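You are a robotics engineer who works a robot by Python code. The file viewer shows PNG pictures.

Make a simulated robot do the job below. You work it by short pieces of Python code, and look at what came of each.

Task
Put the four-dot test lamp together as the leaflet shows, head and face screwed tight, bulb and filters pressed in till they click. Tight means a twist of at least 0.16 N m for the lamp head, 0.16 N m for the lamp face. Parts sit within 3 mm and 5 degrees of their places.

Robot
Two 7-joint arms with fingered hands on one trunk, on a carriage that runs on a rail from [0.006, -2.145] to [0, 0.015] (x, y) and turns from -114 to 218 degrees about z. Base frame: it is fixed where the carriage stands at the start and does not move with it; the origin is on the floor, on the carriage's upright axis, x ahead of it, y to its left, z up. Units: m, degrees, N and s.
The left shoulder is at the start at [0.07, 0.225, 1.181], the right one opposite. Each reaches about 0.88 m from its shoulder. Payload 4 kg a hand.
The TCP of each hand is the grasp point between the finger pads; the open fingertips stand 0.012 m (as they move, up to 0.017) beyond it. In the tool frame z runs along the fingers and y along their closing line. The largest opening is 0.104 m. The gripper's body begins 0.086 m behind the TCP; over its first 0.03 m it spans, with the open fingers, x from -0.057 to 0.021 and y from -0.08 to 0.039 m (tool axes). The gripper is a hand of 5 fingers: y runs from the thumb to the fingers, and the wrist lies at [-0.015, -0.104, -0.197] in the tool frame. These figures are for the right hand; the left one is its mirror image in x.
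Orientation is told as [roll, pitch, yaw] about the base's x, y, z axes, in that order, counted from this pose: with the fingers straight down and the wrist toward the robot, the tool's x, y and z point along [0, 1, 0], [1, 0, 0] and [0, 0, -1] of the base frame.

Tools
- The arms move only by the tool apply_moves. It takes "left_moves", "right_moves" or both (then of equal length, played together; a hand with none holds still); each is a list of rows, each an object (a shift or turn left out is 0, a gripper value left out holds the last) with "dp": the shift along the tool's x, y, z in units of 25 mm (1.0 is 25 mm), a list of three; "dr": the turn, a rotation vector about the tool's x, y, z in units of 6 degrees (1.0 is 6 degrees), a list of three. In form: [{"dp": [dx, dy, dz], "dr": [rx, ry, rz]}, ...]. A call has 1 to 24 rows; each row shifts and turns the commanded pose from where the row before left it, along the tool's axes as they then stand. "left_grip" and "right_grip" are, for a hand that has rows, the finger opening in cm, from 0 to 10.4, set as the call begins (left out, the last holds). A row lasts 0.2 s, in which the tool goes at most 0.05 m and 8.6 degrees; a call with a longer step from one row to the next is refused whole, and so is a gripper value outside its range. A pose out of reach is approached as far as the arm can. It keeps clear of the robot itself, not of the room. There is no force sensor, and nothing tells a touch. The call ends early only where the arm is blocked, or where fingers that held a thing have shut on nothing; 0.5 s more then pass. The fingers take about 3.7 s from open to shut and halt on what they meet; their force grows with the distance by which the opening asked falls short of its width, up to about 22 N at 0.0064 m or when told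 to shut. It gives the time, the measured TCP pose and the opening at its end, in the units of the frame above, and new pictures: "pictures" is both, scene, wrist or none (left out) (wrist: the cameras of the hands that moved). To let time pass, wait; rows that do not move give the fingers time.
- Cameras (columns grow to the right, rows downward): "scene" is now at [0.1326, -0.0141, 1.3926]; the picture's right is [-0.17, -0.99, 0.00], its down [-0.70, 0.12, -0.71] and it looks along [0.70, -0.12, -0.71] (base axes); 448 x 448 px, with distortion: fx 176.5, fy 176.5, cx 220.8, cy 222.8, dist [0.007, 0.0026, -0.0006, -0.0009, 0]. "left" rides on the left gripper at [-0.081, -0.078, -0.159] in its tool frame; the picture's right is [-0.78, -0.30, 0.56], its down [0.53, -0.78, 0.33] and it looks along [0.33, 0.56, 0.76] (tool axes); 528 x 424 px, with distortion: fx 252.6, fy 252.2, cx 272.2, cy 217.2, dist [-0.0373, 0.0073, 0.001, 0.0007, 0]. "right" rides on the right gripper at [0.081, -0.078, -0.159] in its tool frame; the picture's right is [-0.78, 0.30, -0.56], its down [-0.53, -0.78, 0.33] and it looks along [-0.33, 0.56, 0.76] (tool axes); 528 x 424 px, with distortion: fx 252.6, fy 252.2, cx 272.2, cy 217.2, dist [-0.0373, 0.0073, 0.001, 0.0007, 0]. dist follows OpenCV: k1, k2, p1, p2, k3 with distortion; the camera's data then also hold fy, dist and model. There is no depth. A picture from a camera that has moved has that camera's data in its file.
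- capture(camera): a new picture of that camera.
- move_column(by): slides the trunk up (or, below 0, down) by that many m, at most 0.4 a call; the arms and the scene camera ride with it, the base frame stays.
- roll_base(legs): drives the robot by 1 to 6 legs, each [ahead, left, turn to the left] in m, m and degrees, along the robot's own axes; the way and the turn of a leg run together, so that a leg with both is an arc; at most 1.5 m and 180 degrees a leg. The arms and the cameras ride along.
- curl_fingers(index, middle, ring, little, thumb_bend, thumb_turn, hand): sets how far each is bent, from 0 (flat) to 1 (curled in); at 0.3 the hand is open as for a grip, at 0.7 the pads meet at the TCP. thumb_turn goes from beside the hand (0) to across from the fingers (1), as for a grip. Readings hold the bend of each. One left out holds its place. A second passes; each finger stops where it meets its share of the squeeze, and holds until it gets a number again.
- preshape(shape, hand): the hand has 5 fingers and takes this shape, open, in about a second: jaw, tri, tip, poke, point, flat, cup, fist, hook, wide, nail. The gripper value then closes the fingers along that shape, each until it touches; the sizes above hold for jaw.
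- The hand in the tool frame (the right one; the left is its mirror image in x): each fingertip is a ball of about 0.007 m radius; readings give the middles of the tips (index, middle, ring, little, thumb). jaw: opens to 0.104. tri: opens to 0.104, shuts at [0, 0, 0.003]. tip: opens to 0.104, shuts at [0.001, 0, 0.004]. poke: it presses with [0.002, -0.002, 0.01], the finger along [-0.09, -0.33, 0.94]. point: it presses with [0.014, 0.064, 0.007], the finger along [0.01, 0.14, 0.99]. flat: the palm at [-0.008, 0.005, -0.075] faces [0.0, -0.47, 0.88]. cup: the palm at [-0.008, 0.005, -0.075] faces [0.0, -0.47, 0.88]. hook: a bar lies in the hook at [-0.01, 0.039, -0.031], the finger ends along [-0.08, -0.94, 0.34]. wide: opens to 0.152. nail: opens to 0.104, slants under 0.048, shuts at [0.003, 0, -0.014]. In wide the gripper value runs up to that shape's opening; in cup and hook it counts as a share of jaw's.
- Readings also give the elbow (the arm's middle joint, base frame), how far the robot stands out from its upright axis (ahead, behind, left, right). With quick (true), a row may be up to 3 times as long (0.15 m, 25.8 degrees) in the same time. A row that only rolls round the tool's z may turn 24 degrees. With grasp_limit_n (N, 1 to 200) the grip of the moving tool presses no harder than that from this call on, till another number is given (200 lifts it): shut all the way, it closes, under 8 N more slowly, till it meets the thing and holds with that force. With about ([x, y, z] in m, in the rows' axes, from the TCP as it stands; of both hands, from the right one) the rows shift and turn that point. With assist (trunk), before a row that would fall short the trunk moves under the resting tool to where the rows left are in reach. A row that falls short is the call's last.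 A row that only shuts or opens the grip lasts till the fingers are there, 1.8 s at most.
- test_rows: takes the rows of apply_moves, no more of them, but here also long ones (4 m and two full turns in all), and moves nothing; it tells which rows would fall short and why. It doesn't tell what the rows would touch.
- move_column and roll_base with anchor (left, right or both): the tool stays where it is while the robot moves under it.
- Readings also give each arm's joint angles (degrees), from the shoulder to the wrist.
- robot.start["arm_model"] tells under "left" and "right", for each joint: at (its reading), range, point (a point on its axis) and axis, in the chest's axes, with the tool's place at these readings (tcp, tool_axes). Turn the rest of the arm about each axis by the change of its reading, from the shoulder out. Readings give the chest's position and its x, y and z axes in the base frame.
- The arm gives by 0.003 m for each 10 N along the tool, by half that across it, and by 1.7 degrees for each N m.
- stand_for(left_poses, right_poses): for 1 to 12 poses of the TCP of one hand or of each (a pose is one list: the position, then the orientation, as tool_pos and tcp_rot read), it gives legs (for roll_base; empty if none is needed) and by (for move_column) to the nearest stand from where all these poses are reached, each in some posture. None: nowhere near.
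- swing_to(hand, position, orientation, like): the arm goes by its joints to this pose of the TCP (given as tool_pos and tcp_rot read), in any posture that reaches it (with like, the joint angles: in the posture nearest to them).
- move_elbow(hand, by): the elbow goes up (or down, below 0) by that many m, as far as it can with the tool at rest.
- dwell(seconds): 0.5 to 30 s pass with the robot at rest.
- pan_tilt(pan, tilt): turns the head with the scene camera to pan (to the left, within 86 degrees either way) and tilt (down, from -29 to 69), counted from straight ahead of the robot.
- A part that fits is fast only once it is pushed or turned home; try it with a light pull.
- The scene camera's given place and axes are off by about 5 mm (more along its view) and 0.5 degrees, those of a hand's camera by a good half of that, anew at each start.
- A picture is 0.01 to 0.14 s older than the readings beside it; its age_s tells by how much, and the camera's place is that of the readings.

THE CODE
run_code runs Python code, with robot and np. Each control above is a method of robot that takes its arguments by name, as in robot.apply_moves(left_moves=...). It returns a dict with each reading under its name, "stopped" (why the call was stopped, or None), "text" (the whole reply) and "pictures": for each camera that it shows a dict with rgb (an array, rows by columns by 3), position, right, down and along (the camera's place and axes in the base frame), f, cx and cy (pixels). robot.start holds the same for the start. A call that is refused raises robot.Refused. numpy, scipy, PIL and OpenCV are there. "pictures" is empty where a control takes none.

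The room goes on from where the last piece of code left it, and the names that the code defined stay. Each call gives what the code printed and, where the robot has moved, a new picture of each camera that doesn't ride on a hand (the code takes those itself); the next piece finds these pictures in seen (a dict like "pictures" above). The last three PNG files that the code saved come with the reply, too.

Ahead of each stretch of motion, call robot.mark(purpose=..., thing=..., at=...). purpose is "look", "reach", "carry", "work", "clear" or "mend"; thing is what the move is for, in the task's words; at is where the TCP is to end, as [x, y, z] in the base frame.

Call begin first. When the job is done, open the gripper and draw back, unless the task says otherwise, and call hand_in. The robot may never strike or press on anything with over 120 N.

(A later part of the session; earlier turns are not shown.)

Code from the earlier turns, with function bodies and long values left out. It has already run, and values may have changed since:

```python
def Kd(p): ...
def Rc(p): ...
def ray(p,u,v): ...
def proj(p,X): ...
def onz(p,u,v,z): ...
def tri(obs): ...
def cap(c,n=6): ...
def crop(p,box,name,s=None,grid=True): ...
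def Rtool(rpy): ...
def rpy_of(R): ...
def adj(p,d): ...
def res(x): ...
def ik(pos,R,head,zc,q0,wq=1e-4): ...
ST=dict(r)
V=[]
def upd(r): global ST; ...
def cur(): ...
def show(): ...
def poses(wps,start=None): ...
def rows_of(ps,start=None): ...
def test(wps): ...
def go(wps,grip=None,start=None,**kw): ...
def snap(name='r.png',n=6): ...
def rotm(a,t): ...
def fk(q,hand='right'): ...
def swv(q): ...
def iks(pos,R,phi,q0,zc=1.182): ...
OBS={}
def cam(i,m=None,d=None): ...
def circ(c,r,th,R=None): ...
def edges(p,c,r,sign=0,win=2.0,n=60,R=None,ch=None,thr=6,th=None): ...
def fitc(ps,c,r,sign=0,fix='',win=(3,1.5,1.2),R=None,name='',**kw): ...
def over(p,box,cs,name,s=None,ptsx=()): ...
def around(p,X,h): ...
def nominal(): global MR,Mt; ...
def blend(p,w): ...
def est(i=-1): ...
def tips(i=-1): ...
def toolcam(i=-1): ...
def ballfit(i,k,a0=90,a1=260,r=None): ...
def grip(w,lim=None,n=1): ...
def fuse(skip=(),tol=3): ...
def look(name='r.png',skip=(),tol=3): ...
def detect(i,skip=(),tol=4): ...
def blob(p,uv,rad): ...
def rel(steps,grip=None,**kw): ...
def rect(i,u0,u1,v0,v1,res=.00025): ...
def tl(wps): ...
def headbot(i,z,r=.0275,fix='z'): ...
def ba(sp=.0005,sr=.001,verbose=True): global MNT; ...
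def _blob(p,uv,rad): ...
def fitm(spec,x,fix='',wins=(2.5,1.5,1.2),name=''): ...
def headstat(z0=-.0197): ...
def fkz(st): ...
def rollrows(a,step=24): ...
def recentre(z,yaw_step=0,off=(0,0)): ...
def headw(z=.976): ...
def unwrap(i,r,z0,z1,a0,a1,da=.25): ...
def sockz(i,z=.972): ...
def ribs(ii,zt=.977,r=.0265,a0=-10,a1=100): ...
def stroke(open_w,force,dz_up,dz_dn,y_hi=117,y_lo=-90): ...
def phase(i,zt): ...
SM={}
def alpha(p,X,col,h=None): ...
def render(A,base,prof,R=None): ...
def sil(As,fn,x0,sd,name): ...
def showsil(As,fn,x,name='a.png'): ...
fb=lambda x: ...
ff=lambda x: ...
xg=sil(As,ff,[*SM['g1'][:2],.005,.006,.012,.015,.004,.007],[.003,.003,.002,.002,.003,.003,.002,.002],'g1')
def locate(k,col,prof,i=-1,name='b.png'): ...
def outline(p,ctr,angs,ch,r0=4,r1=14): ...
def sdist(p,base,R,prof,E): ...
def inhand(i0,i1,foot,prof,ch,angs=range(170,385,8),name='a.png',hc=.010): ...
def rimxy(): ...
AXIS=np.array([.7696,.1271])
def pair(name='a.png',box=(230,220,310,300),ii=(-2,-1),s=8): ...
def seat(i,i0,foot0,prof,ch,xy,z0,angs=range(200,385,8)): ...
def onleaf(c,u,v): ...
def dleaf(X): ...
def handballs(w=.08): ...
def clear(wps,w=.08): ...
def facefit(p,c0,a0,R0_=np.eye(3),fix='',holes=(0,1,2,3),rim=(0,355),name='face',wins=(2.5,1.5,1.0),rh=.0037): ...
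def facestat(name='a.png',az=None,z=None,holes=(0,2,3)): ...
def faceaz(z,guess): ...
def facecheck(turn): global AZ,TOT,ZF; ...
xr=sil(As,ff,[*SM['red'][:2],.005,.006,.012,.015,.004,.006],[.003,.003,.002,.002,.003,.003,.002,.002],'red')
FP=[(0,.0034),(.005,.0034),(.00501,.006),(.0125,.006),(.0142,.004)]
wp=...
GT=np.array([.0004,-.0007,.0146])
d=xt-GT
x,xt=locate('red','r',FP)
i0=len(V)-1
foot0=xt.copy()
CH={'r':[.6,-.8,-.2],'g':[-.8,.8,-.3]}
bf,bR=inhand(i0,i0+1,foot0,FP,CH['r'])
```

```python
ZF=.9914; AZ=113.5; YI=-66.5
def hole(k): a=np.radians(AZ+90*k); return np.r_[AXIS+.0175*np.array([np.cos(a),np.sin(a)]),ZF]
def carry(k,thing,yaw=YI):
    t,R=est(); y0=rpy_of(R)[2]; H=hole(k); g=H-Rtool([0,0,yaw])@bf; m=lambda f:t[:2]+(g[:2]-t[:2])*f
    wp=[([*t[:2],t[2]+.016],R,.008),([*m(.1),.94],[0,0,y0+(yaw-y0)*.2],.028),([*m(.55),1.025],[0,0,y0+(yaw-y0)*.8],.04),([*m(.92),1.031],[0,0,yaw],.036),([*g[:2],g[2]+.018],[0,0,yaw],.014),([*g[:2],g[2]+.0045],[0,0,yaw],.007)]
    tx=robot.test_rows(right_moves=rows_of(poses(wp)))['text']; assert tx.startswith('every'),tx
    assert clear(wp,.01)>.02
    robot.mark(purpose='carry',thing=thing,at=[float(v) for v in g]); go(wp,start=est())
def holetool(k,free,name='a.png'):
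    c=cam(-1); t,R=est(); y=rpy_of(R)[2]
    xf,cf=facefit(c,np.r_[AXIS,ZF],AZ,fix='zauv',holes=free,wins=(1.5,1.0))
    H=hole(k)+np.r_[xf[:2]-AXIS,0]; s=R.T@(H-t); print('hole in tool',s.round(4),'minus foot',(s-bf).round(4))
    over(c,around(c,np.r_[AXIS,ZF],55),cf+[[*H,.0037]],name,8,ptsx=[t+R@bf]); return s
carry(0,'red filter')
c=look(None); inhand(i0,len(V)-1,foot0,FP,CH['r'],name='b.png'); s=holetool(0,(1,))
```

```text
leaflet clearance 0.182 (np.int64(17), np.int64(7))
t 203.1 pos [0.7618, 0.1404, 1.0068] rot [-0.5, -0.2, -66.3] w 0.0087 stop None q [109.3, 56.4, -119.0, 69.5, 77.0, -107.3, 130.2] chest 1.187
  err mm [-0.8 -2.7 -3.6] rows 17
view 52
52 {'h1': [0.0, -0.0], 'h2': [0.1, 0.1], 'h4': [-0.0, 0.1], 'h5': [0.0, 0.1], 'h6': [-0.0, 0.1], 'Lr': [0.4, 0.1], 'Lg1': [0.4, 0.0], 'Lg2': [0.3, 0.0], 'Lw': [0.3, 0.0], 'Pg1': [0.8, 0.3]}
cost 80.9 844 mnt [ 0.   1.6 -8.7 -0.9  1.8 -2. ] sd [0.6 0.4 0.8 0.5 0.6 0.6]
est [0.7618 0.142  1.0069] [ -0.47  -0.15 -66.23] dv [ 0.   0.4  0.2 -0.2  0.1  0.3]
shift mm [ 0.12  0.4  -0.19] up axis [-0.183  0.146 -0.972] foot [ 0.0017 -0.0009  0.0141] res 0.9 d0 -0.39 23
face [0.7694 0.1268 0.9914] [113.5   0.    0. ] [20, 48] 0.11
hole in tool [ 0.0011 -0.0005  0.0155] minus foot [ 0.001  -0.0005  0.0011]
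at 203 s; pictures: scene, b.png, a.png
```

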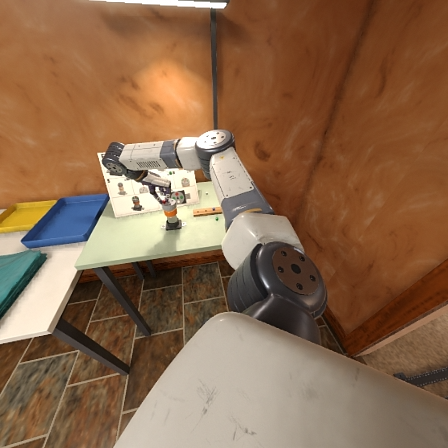

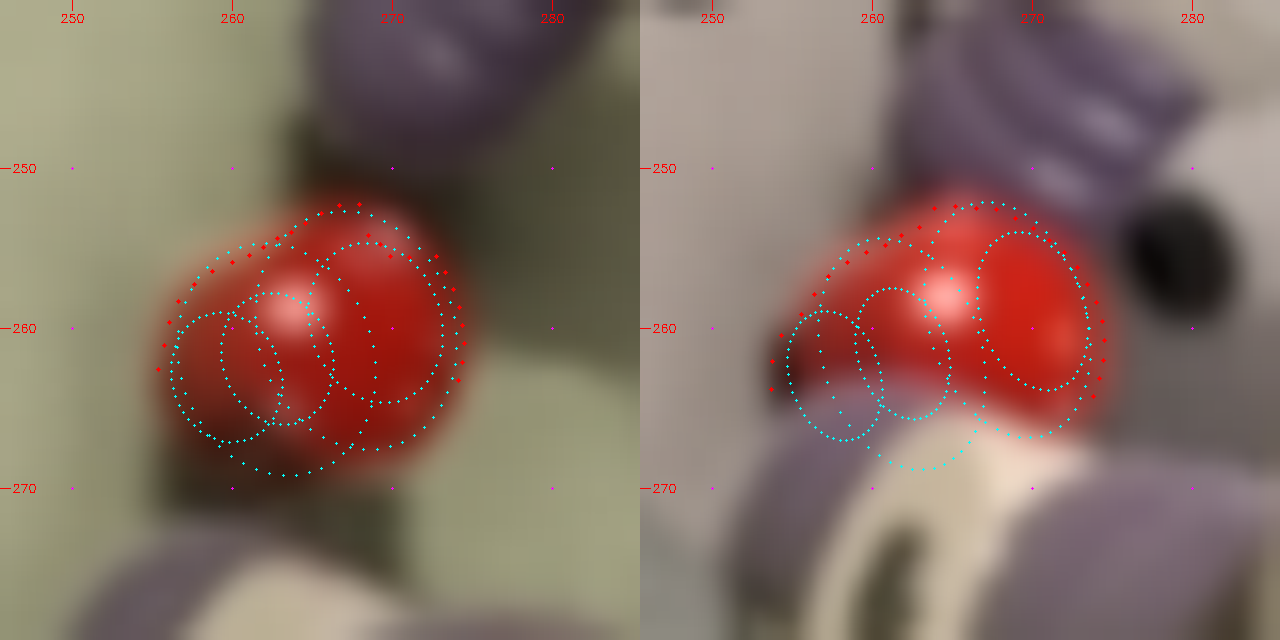

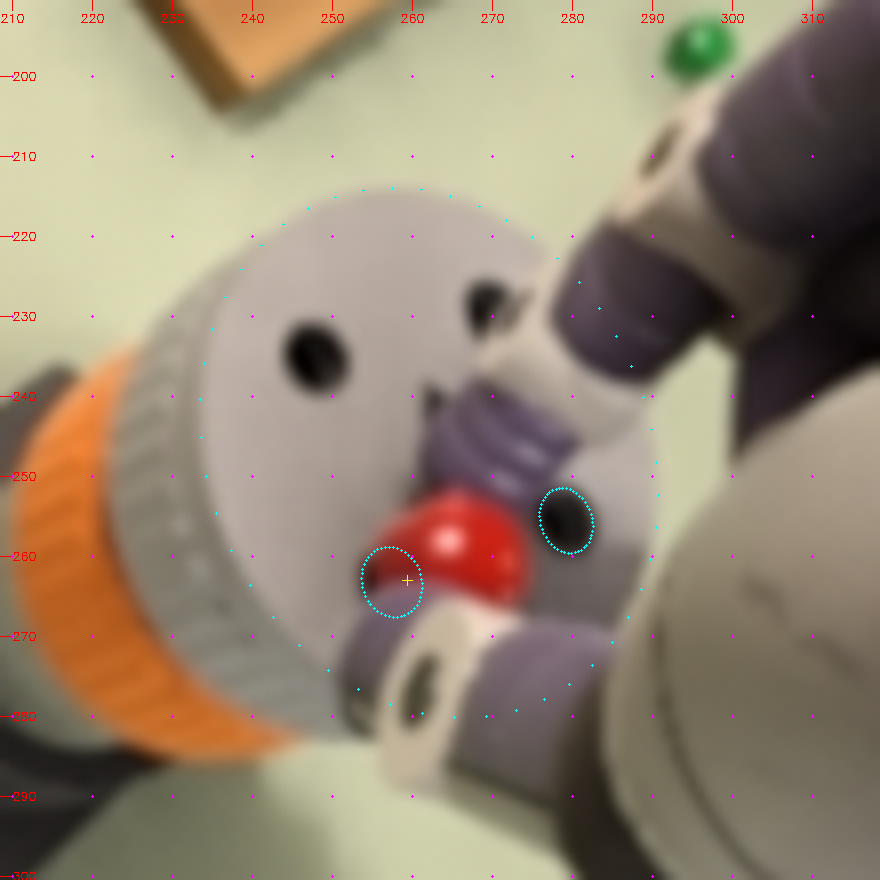

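```python
bf=np.array([.0001,.0002,.0145]); s=holetool(0,(1,3))
d=s-bf; rel([([d[0],d[1],0],1)])
c=look(None); s=holetool(0,(1,3))
```

```text
face [0.7694 0.1268 0.9914] [113.5   0.    0. ] [20, 20, 50] 0.1
hole in tool [ 0.0011 -0.0005  0.0155] minus foot [ 0.001  -0.0007  0.001 ]
t 203.7 pos [0.7639, 0.143, 1.0077] rot [-0.5, -0.1, -66.3] w 0.0087 stop None q [109.2, 56.2, -119.0, 69.1, 77.0, -107.3, 129.9] chest 1.187
view 53
53 {'h1': [-0.3, -0.4], 'h2': [-0.2, -0.3], 'h4': [-0.2, -0.2], 'h5': [-0.1, -0.2], 'h6': [0.3, 0.5], 'Lr': [-0.3, -0.5], 'Lg1': [-0.3, -0.6], 'Lg2': [-0.3, -0.5], 'Lw': [-0.3, -0.6], 'Pg1': [-0.4, -0.8]}
cost 91.2 864 mnt [ 0.   1.6 -8.7 -0.9  1.9 -2. ] sd [0.6 0.4 0.8 0.5 0.6 0.6]
est [0.7628 0.143  1.0076] [ -0.5   -0.13 -66.25] dv [-0.6 -0.1 -0.   0.1  0.6  1. ]
face [0.7696 0.1267 0.9914] [113.5   0.    0. ] [20, 20, 50] 0.12
hole in tool [-0.0001  0.0001  0.0162] minus foot [-0.0002 -0.0001  0.0017]
at 204 s; pictures: scene, a.png
```

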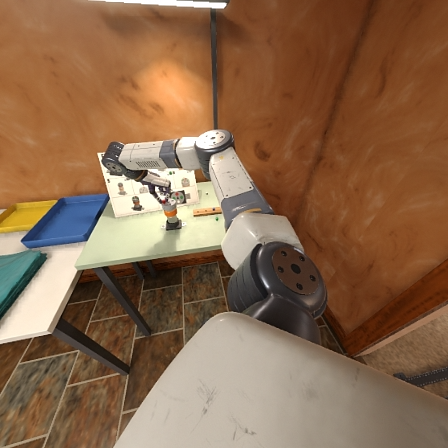

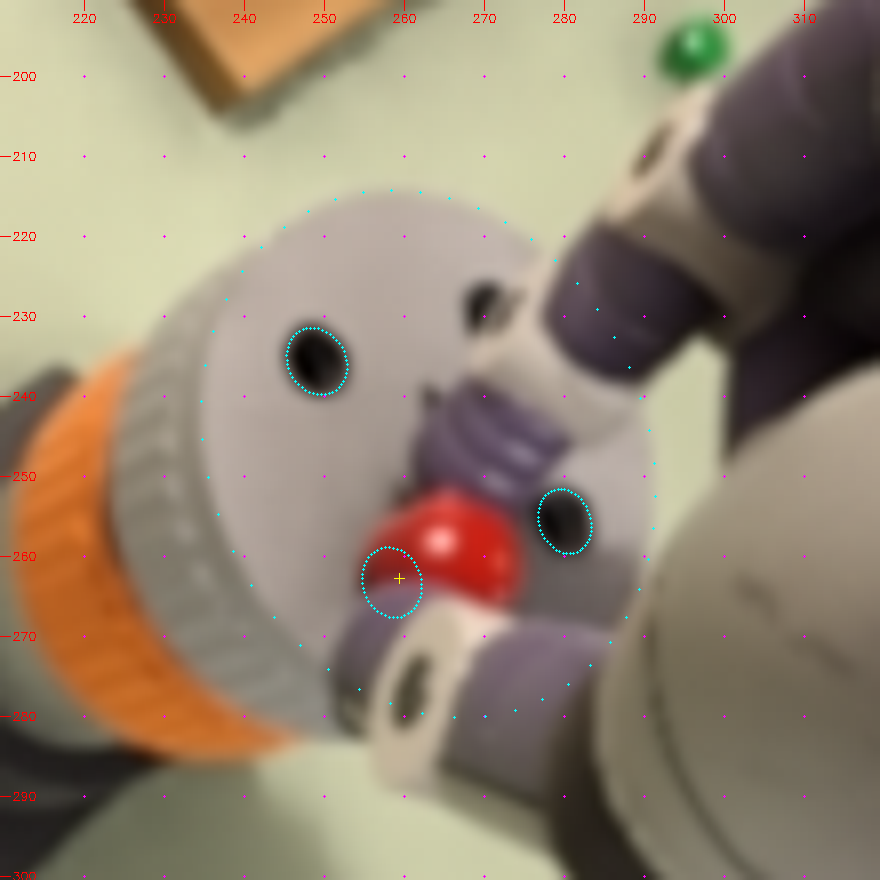

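```python
OBS[53].pop('h6',None)
robot.mark(purpose='work',thing='red filter',at=[*hole(0)[:2],1.001])
rel([([0,0,.0055],4)]); print(ST['right_fingertips'])
c=look(None,skip=('h6',)); s=holetool(0,(1,3))
pair('b.png',(240,235,290,285),s=12)
```

```text
t 204.8 pos [0.7624, 0.1437, 1.003] rot [-0.5, -0.1, -66.5] w 0.0086 stop None q [108.6, 56.0, -118.9, 68.8, 77.0, -107.0, 130.1] chest 1.187
[[0.001, 0.0109, 0.0043], [-0.0092, -0.0027, -0.0588], [-0.0243, -0.0037, -0.065], [-0.0371, -0.0046, -0.0693], [0.0015, -0.0119, 0.0026]]
view 54
54 {'h1': [0.1, 0.7], 'h2': [-0.0, 0.7], 'h4': [0.0, 0.9], 'h5': [0.1, 0.9], 'Lr': [0.1, 0.8], 'Lg1': [0.2, 0.7], 'Lg2': [0.1, 0.8], 'Lw': [0.2, 0.7], 'Pg1': [0.4, 1.0]}
cost 86.0 880 mnt [ 0.   1.6 -8.7 -0.9  1.9 -2.1] sd [0.6 0.4 0.8 0.5 0.6 0.6]
est [0.763  0.1436 1.0042] [ -0.45  -0.2  -66.36] dv [ 0.4 -0.2  0.2 -0.9 -0.4  1.7]
face [0.7696 0.127  0.9914] [113.5   0.    0. ] [20, 20, 53] 0.11
hole in tool [-0.0004  0.0004  0.0128] minus foot [-0.0005  0.0002 -0.0017]
at 205 s; pictures: scene, a.png, b.png
```

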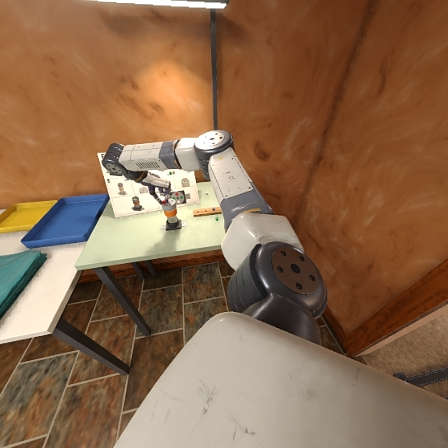

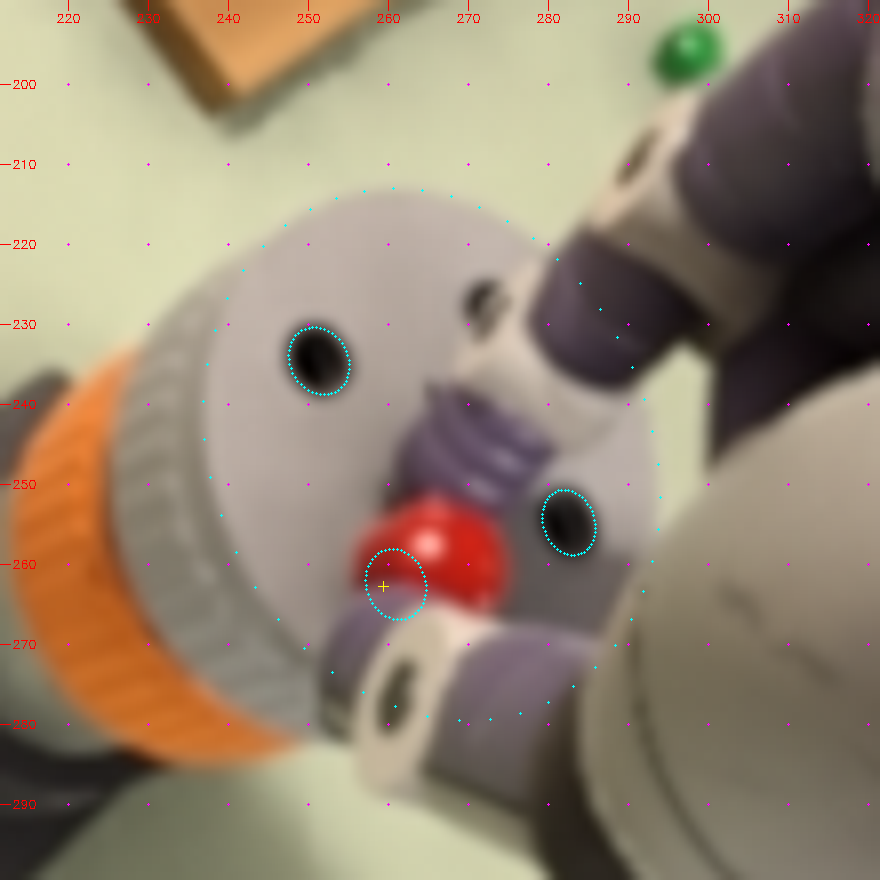

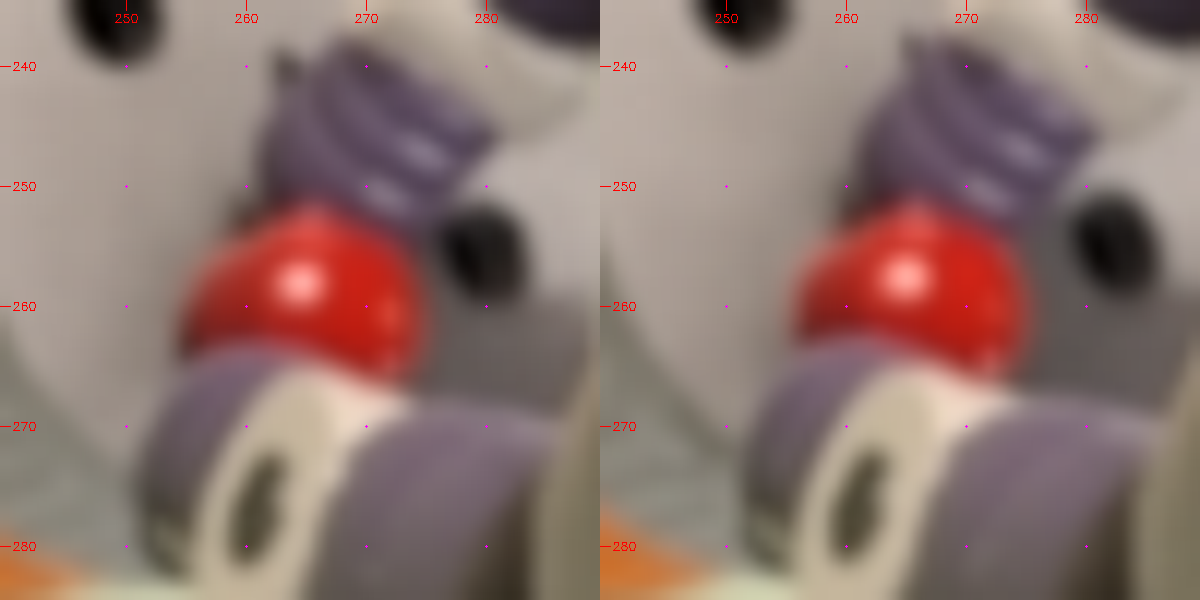

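```python
rel([([0,0,0],1),([0,0,.0065],5)],grip=0,grasp_limit_n=12); print(ST['right_fingertips'])
c=look(None,skip=('h6',)); s=holetool(0,(1,3))
def fseat(k,col,z0,i=-1,angs=range(190,385,8)):
    i%=len(V); t,R=est(i); H=t+R@s
    z=seat(i,i0,foot0,FP,CH[col],H[:2],z0,angs); print('   depth mm',round((ZF-z)*1000,1))
fseat(0,'r',.987)
pair('b.png',(240,235,290,285),s=12)
```

```text
t 206.1 pos [0.7621, 0.1437, 1.0019] rot [0.0, -0.5, -66.4] w 0.0096 stop None q [108.3, 56.0, -118.8, 68.7, 76.6, -106.8, 130.3] chest 1.187
[[0.0013, 0.01, 0.0035], [-0.0092, -0.0027, -0.0588], [-0.0243, -0.0037, -0.065], [-0.0371, -0.0046, -0.0693], [0.0015, -0.0119, 0.0026]]
view 55
55 {'h1': [0.1, 0.6], 'h2': [0.1, 0.6], 'h4': [0.0, 0.6], 'h5': [0.1, 0.5], 'Lr': [0.2, 0.9], 'Lg1': [0.3, 0.8], 'Lg2': [0.2, 0.8], 'Lw': [0.2, 0.7], 'Pg1': [0.5, 1.5]}
cost 87.9 898 mnt [-0.   1.6 -8.7 -0.8  1.9 -2.1] sd [0.6 0.4 0.8 0.5 0.6 0.6]
est [0.7627 0.1435 1.0032] [ 2.000e-02 -4.800e-01 -6.635e+01] dv [ 0.5 -0.1  0.5 -0.1 -0.7  0.3]
face [0.7692 0.1272 0.9914] [113.5   0.    0. ] [20, 20, 54] 0.09
hole in tool [-0.0005 -0.0001  0.0118] minus foot [-0.0006 -0.0003 -0.0027]
55 foot z 0.9895 1.54
   depth mm 1.9
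at 206 s; pictures: scene, a.png, b.png
```

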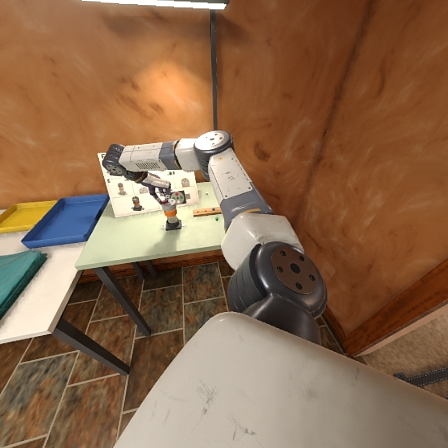

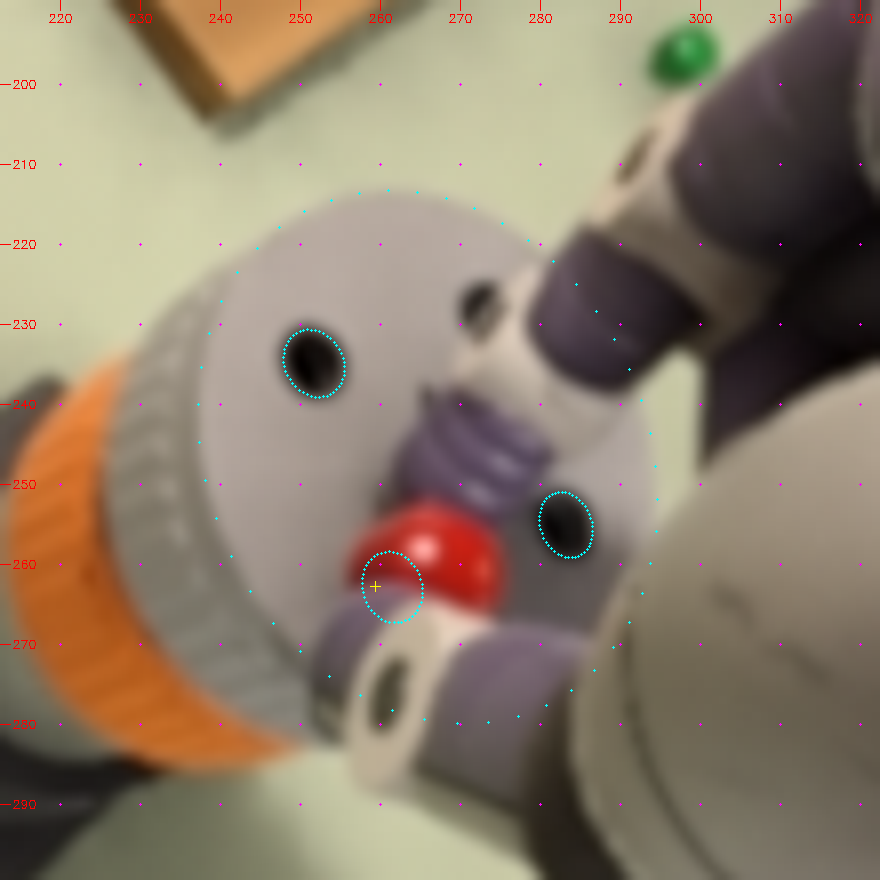

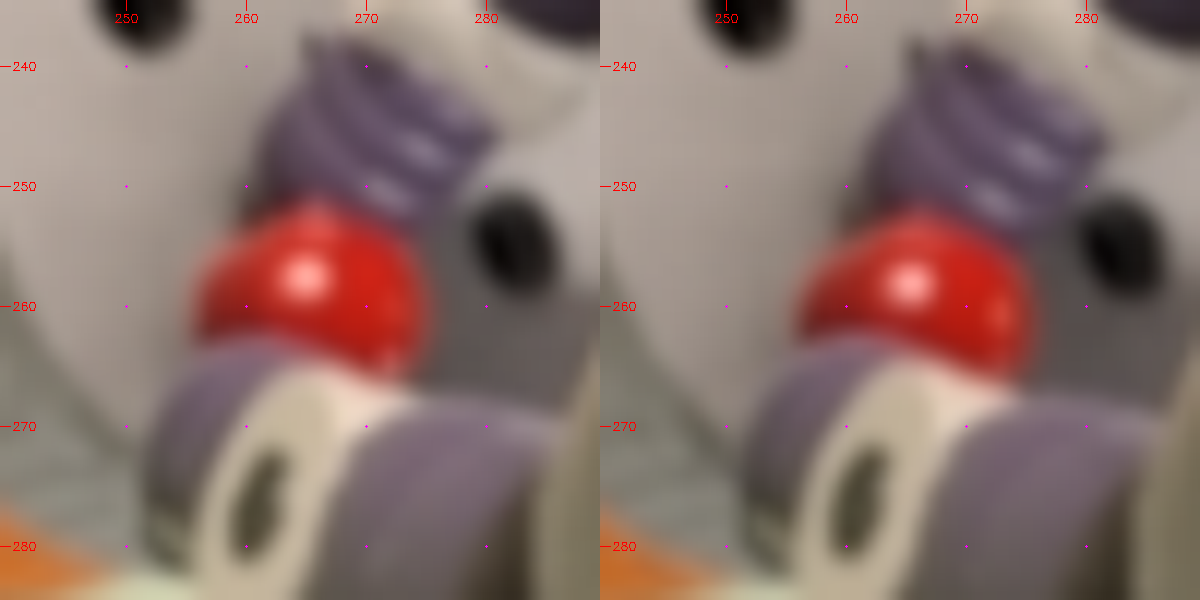

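```python
rel([([0,0,-.0062],2)])
rel([([0,0,0],1),([0,.0012,-.0165],3)],grip=1.9)
c=look(None,skip=('h6',)); s=holetool(0,(1,3)); fseat(0,'r',.989)
over(c,around(c,hole(0)+[0,0,.006],22),[[*hole(0)[:2],.989+z,r] for z,r in FP[2:]],'b.png',16);
```

```text
t 206.9 pos [0.7619, 0.144, 1.0022] rot [-0.4, -0.4, -66.4] w 0.0096 stop None q [109.5, 55.7, -120.6, 68.9, 77.8, -106.3, 130.4] chest 1.1873
t 208.9 pos [0.7637, 0.1431, 1.0196] rot [-0.5, -0.3, -66.4] w 0.021 stop None q [110.8, 55.8, -119.9, 68.8, 77.6, -107.9, 129.3] chest 1.1874
view 56
56 {'h1': [0.3, -0.5], 'h2': [0.3, -0.4], 'h4': [0.4, -0.4], 'h5': [0.3, -0.3], 'Lr': [0.5, -0.7], 'Lg1': [0.5, -0.7], 'Lg2': [0.4, -0.6], 'Lw': [0.5, -0.7], 'Pg1': [0.8, -0.9]}
cost 89.9 916 mnt [ 0.   1.6 -8.7 -0.8  1.9 -2.1] sd [0.6 0.4 0.8 0.5 0.6 0.6]
est [0.7631 0.1437 1.0186] [ -0.5   -0.19 -66.31] dv [-0.3  0.5 -0.3  0.8  0.5  0.5]
face [0.7697 0.1271 0.9914] [113.5   0.    0. ] [20, 20, 52] 0.09
hole in tool [-0.0003  0.0003  0.0272] minus foot [-0.0004  0.0001  0.0127]
56 foot z 0.9883 1.77
   depth mm 3.1
at 209 s; pictures: scene, a.png, b.png
```

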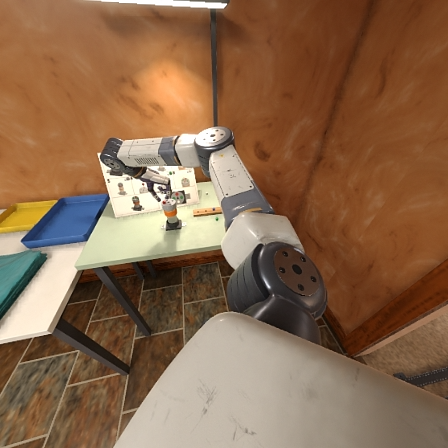

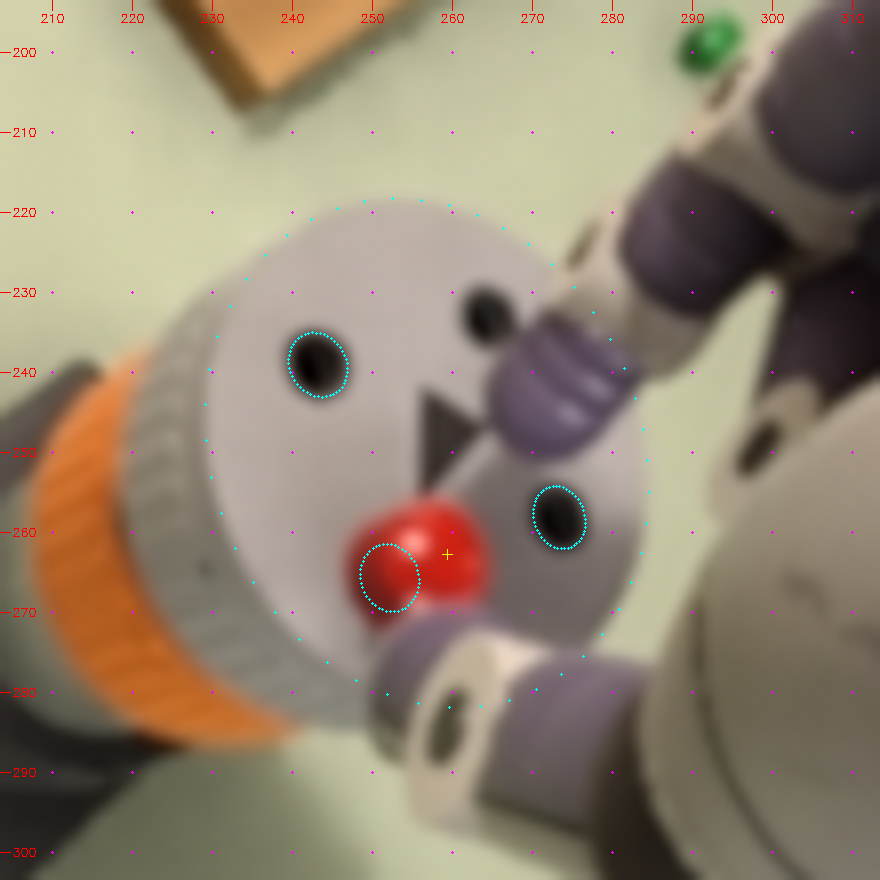

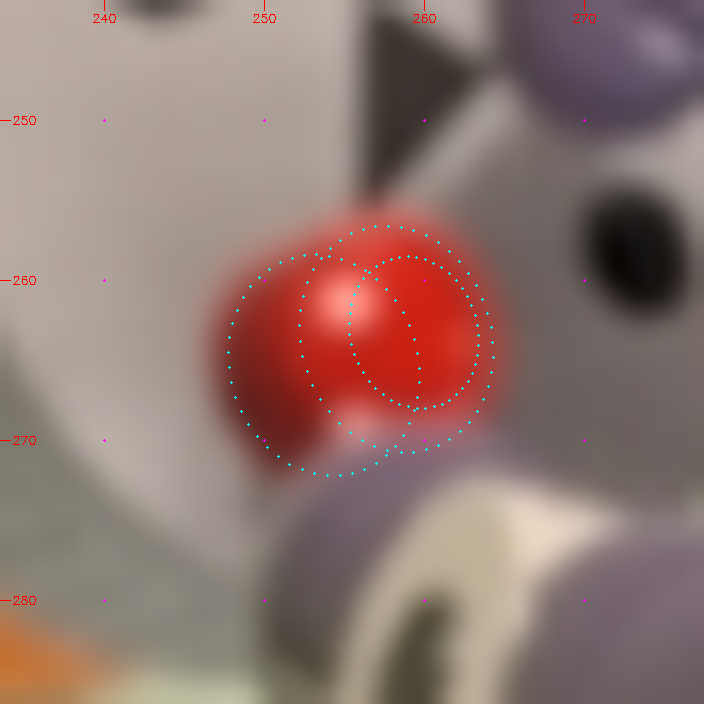

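```python
rel([([0,0,0],1),([-.0003,.002,.005],1),([0,0,.0105],5)],grip=0,grasp_limit_n=22); print(ST['right_fingertips'])
c=look(None,skip=('h6',)); s=holetool(0,(1,3))
```

```text
t 211.6 pos [0.7625, 0.142, 1.0106] rot [0.1, -0.1, -66.3] w 0.0 stop None q [109.7, 56.3, -119.6, 69.1, 77.1, -106.8, 130.0] chest 1.1867
[[0.0032, 0.0024, 0.0038], [-0.0096, -0.0031, -0.0527], [-0.0247, -0.0058, -0.0608], [-0.0369, -0.0076, -0.0664], [-0.0006, -0.0047, 0.003]]
view 57
57 {'h1': [-0.3, 0.1], 'h2': [-0.3, 0.1], 'h4': [-0.3, 0.1], 'h5': [-0.1, 0.1], 'Lr': [-0.4, -0.0], 'Lg1': [-0.4, -0.0], 'Lg2': [-0.4, -0.0], 'Lw': [-0.3, -0.0], 'Pg1': [-0.7, -0.0]}
cost 91.1 934 mnt [ 0.   1.6 -8.7 -0.8  1.9 -2.1] sd [0.6 0.4 0.8 0.4 0.6 0.6]
est [0.763  0.1423 1.0108] [  0.09  -0.07 -66.27] dv [-0.1 -0.3  0.1 -0.2  0.2  0.3]
face [0.7695 0.1271 0.9914] [113.5   0.    0. ] [6, 20, 55] 0.1
hole in tool [-0.0002 -0.001   0.0194] minus foot [-0.0003 -0.0012  0.0049]
at 212 s; pictures: scene, a.png
```

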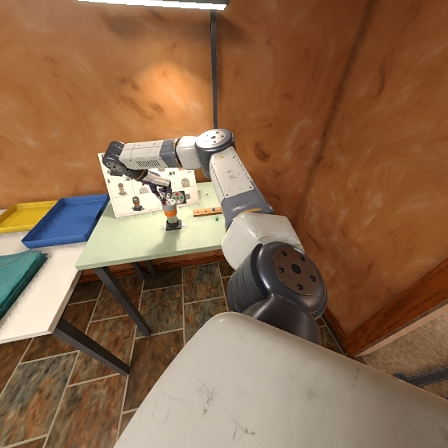

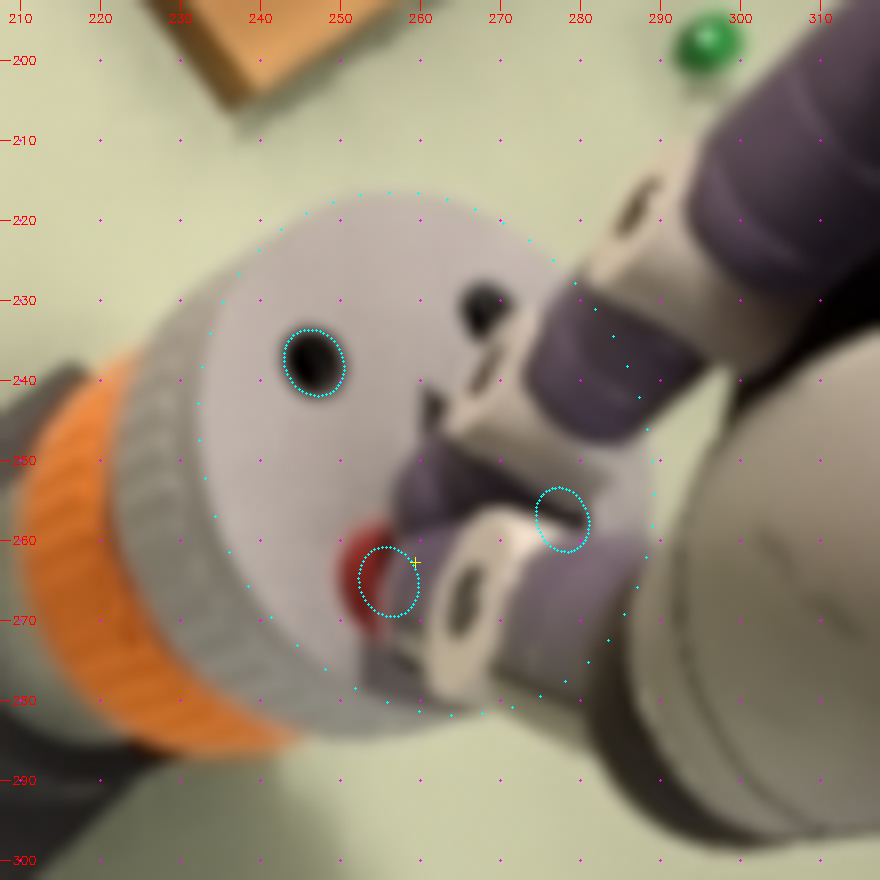

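```python
def pulltest(k,free,col,lag):
    global s
    rel([([0,0,-(lag+.0015)],2)])
    t,R=est(); dz=t[2]+.0015-(ZF+.0122)
    rel([([0,0,0],1),([s[0]-.0003,s[1],dz],3)],grip=1.9)
    rel([([0,0,0],1)],grip=0,grasp_limit_n=3.5); print(ST['right_fingertips'])
    c=look(None,skip=('h6',)); s=holetool(k,free)
    rel([([0,0,-.0045],4)]); print(ST['right_fingertips'])
    c=look(None,skip=('h6',)); s=holetool(k,free)
    pair('b.png',(240,235,290,285),s=12)
pulltest(0,(1,3),'r',.0075)
```

```text
t 212.7 pos [0.7643, 0.1421, 1.012] rot [-0.2, -0.1, -66.3] w 0.0 stop None q [110.0, 56.4, -119.5, 69.1, 77.1, -107.3, 129.6] chest 1.1866
t 214.7 pos [0.7636, 0.1423, 1.0041] rot [-0.2, -0.1, -66.3] w 0.0189 stop None q [109.1, 56.5, -119.3, 69.5, 77.0, -106.8, 130.3] chest 1.1867
t 216.0 pos [0.7641, 0.1425, 1.0046] rot [-0.2, -0.1, -66.3] w 0.0081 stop None q [109.1, 56.4, -119.3, 69.3, 77.0, -106.7, 130.1] chest 1.1867
[[0.001, 0.0096, 0.0041], [-0.0096, -0.003, -0.0529], [-0.0249, -0.0071, -0.0594], [-0.0366, -0.0077, -0.0653], [0.0003, -0.0143, 0.0034]]
view 58
58 {'h1': [-0.3, 0.3], 'h2': [-0.2, 0.3], 'h4': [-0.2, 0.4], 'h5': [-0.1, 0.3], 'Lr': [-0.5, 0.2], 'Lg1': [-0.5, 0.1], 'Lg2': [-0.4, 0.2], 'Lw': [-0.4, 0.0], 'Pg1': [-0.8, -0.0]}
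cost 93.3 952 mnt [ 0.   1.6 -8.7 -0.8  2.  -2.1] sd [0.6 0.4 0.8 0.4 0.6 0.6]
est [0.7635 0.1419 1.0043] [ -0.29  -0.14 -66.28] dv [-0.1 -0.5 -0.1 -0.6  0.1  0.8]
face [0.7695 0.127  0.9914] [113.5   0.    0. ] [20, 20, 49] 0.1
hole in tool [-0.0003 -0.0015  0.0129] minus foot [-0.0004 -0.0017 -0.0016]
t 217.3 pos [0.7635, 0.1412, 1.0087] rot [-0.2, -0.1, -66.3] w 0.0072 stop None q [109.4, 56.4, -119.1, 69.2, 76.9, -107.2, 129.9] chest 1.1867
[[0.0015, 0.0075, 0.0024], [-0.0087, -0.0037, -0.0544], [-0.0242, -0.006, -0.0609], [-0.0368, -0.0071, -0.0673], [0.0009, -0.0096, 0.0031]]
view 59
59 {'h1': [0.2, -0.0], 'h2': [0.2, 0.0], 'h4': [0.2, 0.1], 'h5': [0.2, 0.0], 'Lr': [0.3, -0.1], 'Lg1': [0.3, 0.0], 'Lg2': [0.3, -0.1], 'Lw': [0.3, -0.1], 'Pg1': [0.4, -0.1]}
cost 94.2 970 mnt [ 0.   1.6 -8.7 -0.8  2.  -2.1] sd [0.5 0.4 0.8 0.4 0.6 0.6]
est [0.7633 0.1422 1.0093] [ -0.25  -0.07 -66.23] dv [ 0.1  0.2 -0.2  0.1  0.1  0.5]
face [0.7693 0.1268 0.9914] [113.5   0.    0. ] [19, 20, 53] 0.1
hole in tool [-0.0005 -0.001   0.0179] minus foot [-0.0006 -0.0012  0.0034]
at 217 s; pictures: scene, a.png, b.png
```

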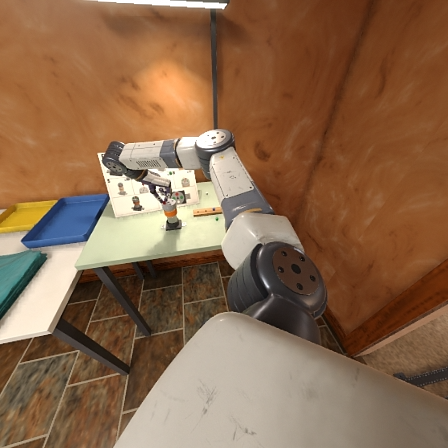

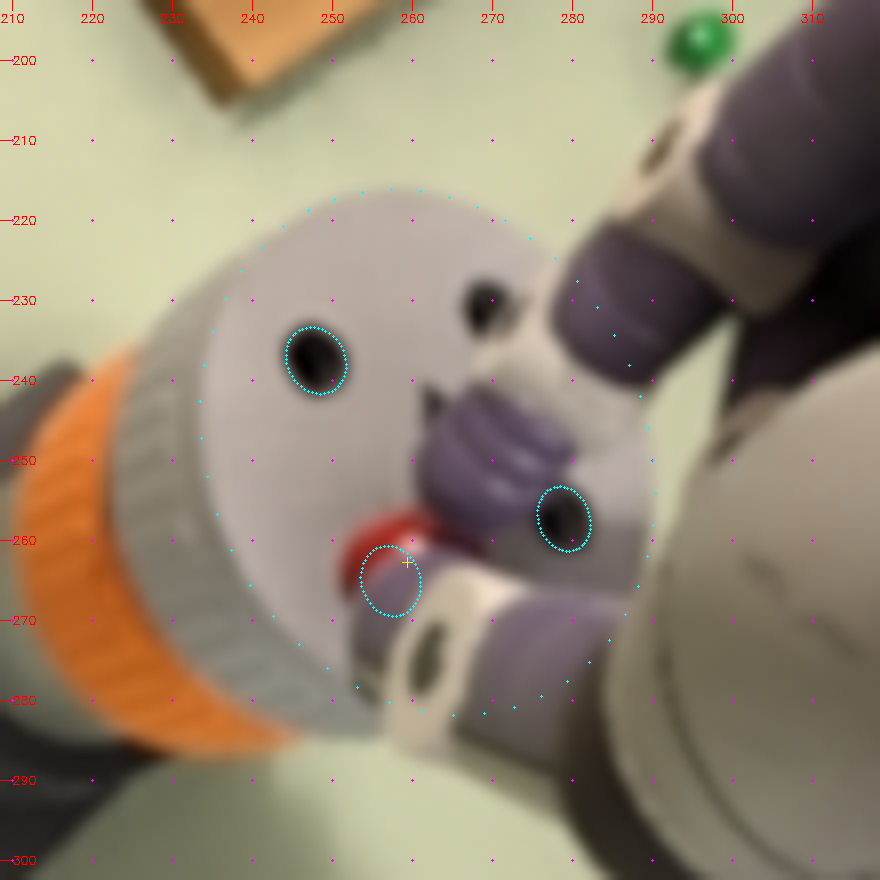

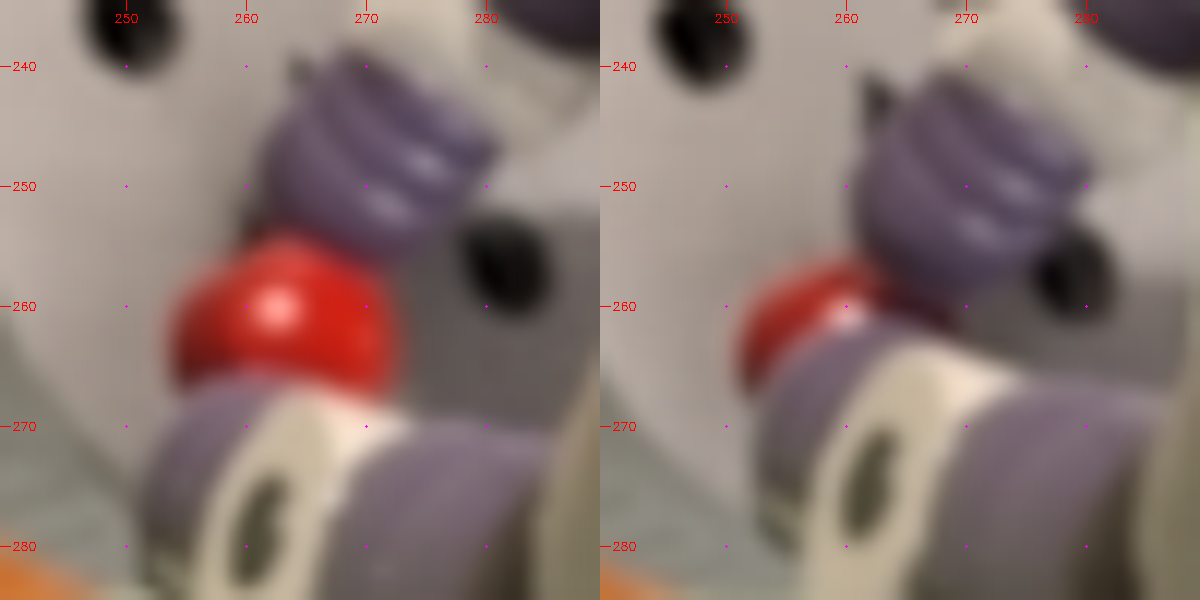

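```python
def fetch(key,col,thing,yaw):
    t,R=est(); y0=rpy_of(R)[2]; x=SM[key][:2]; m=lambda f:t[:2]+(x-t[:2])*f; L_=np.linalg.norm(x-t[:2])
    wp=[([*t[:2],1.024],R,.008),([*m(.09/L_),1.022],[0,0,y0+(yaw-y0)*.35],.03),([*m(.9),.945],[0,0,y0+(yaw-y0)*.9],.04),([*x,.91],[0,0,yaw],.022),([*x,.894],[0,0,yaw],.009)]
    tx=robot.test_rows(right_moves=rows_of(poses(wp+[([*x,.875],[0,0,yaw])])))['text']; assert tx.startswith('every'),tx
    assert clear(wp,.02)>.02
    robot.mark(purpose='reach',thing=thing,at=[float(x[0]),float(x[1]),.876]); go(wp,start=est(),grip=2.3,grasp_limit_n=200)
fetch('g1','g','green filter',-40)
c=look(); x,xt=locate('g1','g',FP)
```

```text
leaflet clearance 0.153 (np.int64(13), np.int64(8))
t 220.5 pos [0.7687, -0.0786, 0.8918] rot [-0.4, -0.1, -40.3] w 0.0221 stop None q [111.8, 98.7, -125.3, 97.5, 48.0, -84.3, 103.8] chest 1.1869
  err mm [-1.4 -1.3 -2.2] rows 14
view 60
60 {'h1': [0.7, -0.9], 'h2': [0.7, -0.7], 'h4': [0.8, -0.6]}
cost 95.8 976 mnt [-0.   1.6 -8.7 -0.7  2.  -2.1] sd [0.5 0.4 0.8 0.4 0.5 0.6]
est [ 0.7689 -0.0779  0.8917] [ -0.37  -0.09 -40.32] dv [-0.2  0.3 -0.7  0.4  0.4  0.4]
g1 [ 0.7698 -0.0775] 76.0
g1 foot in tool [0.0012 0.0004 0.0301]
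at 221 s; pictures: scene, r.png, b.png
```

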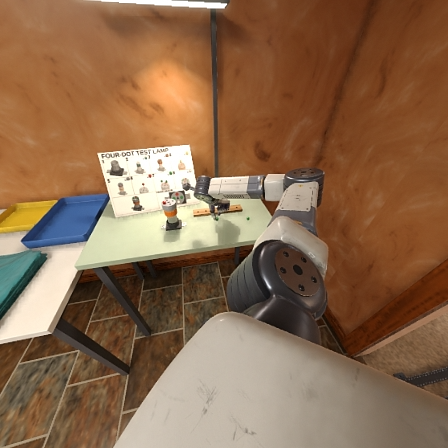

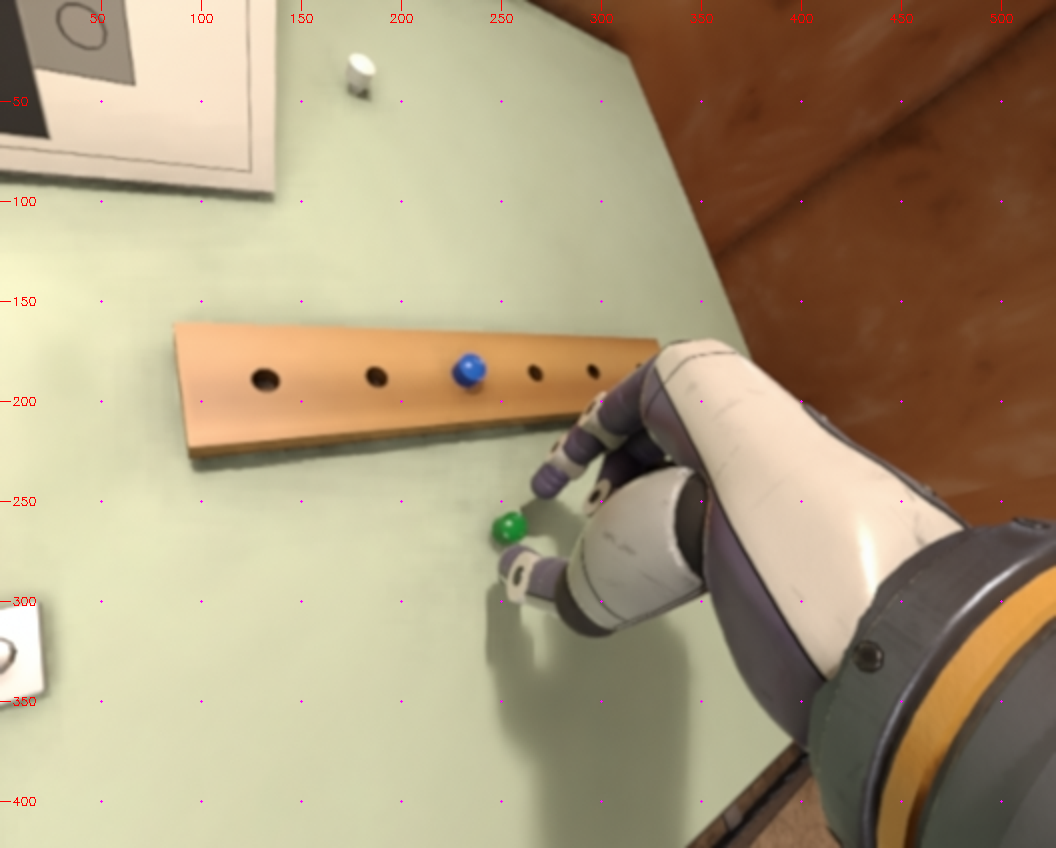

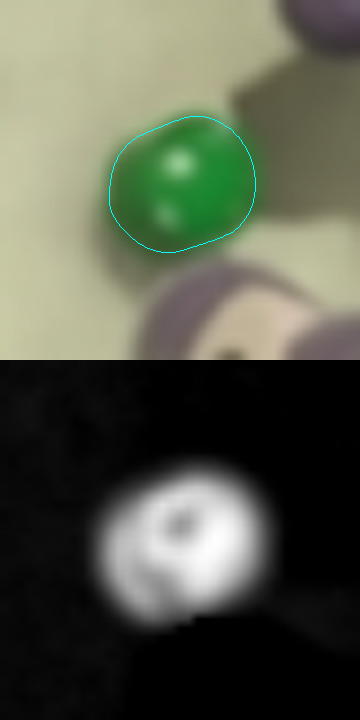

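```python
GT=np.array([.0002,-.0002,.0146])
def pick(key,col):
    global i0,foot0,bf,bR,x,xt
    d=xt-GT; rel([([d[0],d[1],d[2]*.6],2),([0,0,d[2]*.4],2)])
    c=look(None); x,xt=locate(key,col,FP); d=xt-GT; print(d.round(4))
    if abs(d[0])>.001 or abs(d[1])>.0013 or abs(d[2])>.0008:
        rel([(d,1)]); c=look(None); x,xt=locate(key,col,FP); d=xt-GT; print(d.round(4)); assert np.abs(d).max()<.0013
    i0=len(V)-1; foot0=xt.copy()
    grip(0,7); c=look(None)
    bf,bR=inhand(i0,i0+1,foot0,FP,CH[col])
pick('g1','g')
```

```text
t 221.7 pos [0.7708, -0.0772, 0.8787] rot [-0.4, -0.1, -40.3] w 0.0221 stop None q [110.5, 97.4, -126.9, 96.2, 48.3, -81.8, 105.7] chest 1.1869
view 61
61 {'h1': [0.4, -0.2], 'h2': [0.6, -0.2], 'h4': [0.6, -0.3]}
cost 96.9 982 mnt [-0.   1.6 -8.7 -0.8  2.1 -2.1] sd [0.5 0.4 0.8 0.4 0.5 0.6]
est [ 0.7708 -0.0771  0.8783] [ -0.3   -0.06 -40.25] dv [ 0.1  0.1 -0.5  0.5  0.1 -0.2]
g1 [ 0.7702 -0.0778] 188.3
g1 foot in tool [-0.0008  0.      0.0166]
[-0.001   0.0002  0.002 ]
t 222.3 pos [0.7706, -0.077, 0.8754] rot [-0.4, -0.1, -40.3] w 0.0221 stop None q [110.2, 97.4, -127.2, 96.2, 48.3, -81.4, 105.9] chest 1.1869
view 62
62 {'h1': [-1.3, -0.4], 'h2': [-1.2, -0.4], 'h4': [-0.8, -0.3]}
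cost 98.1 988 mnt [-0.   1.6 -8.7 -0.7  2.  -2.2] sd [0.5 0.4 0.8 0.4 0.5 0.5]
est [ 0.7707 -0.078   0.8756] [ -0.36  -0.05 -40.33] dv [-0.3 -0.6  0.1 -0.3  0.1 -0.3]
g1 [ 0.7704 -0.0776] 141.2
g1 foot in tool [ 0.0001 -0.0005  0.0139]
[-0.0001 -0.0003 -0.0007]
t 223.6 pos [0.7705, -0.0771, 0.8754] rot [-0.4, -0.1, -40.3] w 0.0113 stop None q [110.2, 97.4, -127.2, 96.2, 48.3, -81.4, 105.9] chest 1.1869
[[0.0021, 0.0099, 0.0035], [-0.0095, -0.0036, -0.0525]] [-0.0003, -0.0138, 0.0019] [0.68, 0.96, 0.98, 0.99, 0.65, 1.0]
view 63
63 {'h1': [-1.3, -0.4], 'h2': [-1.1, -0.4], 'h4': [-0.7, -0.3]}
cost 99.2 994 mnt [-0.   1.7 -8.6 -0.7  1.9 -2.2] sd [0.5 0.3 0.8 0.4 0.5 0.5]
est [ 0.7707 -0.0781  0.8755] [ -0.36  -0.05 -40.33] dv [-0.3 -0.6  0.1 -0.3  0.2 -0.3]
shift mm [ 0.1  -0.22 -0.06] up axis [ 0.014  0.096 -0.995] foot [ 0.0001 -0.0017  0.0138] res 0.49 d0 -0.21 24
at 224 s; pictures: scene, b.png, a.png
```

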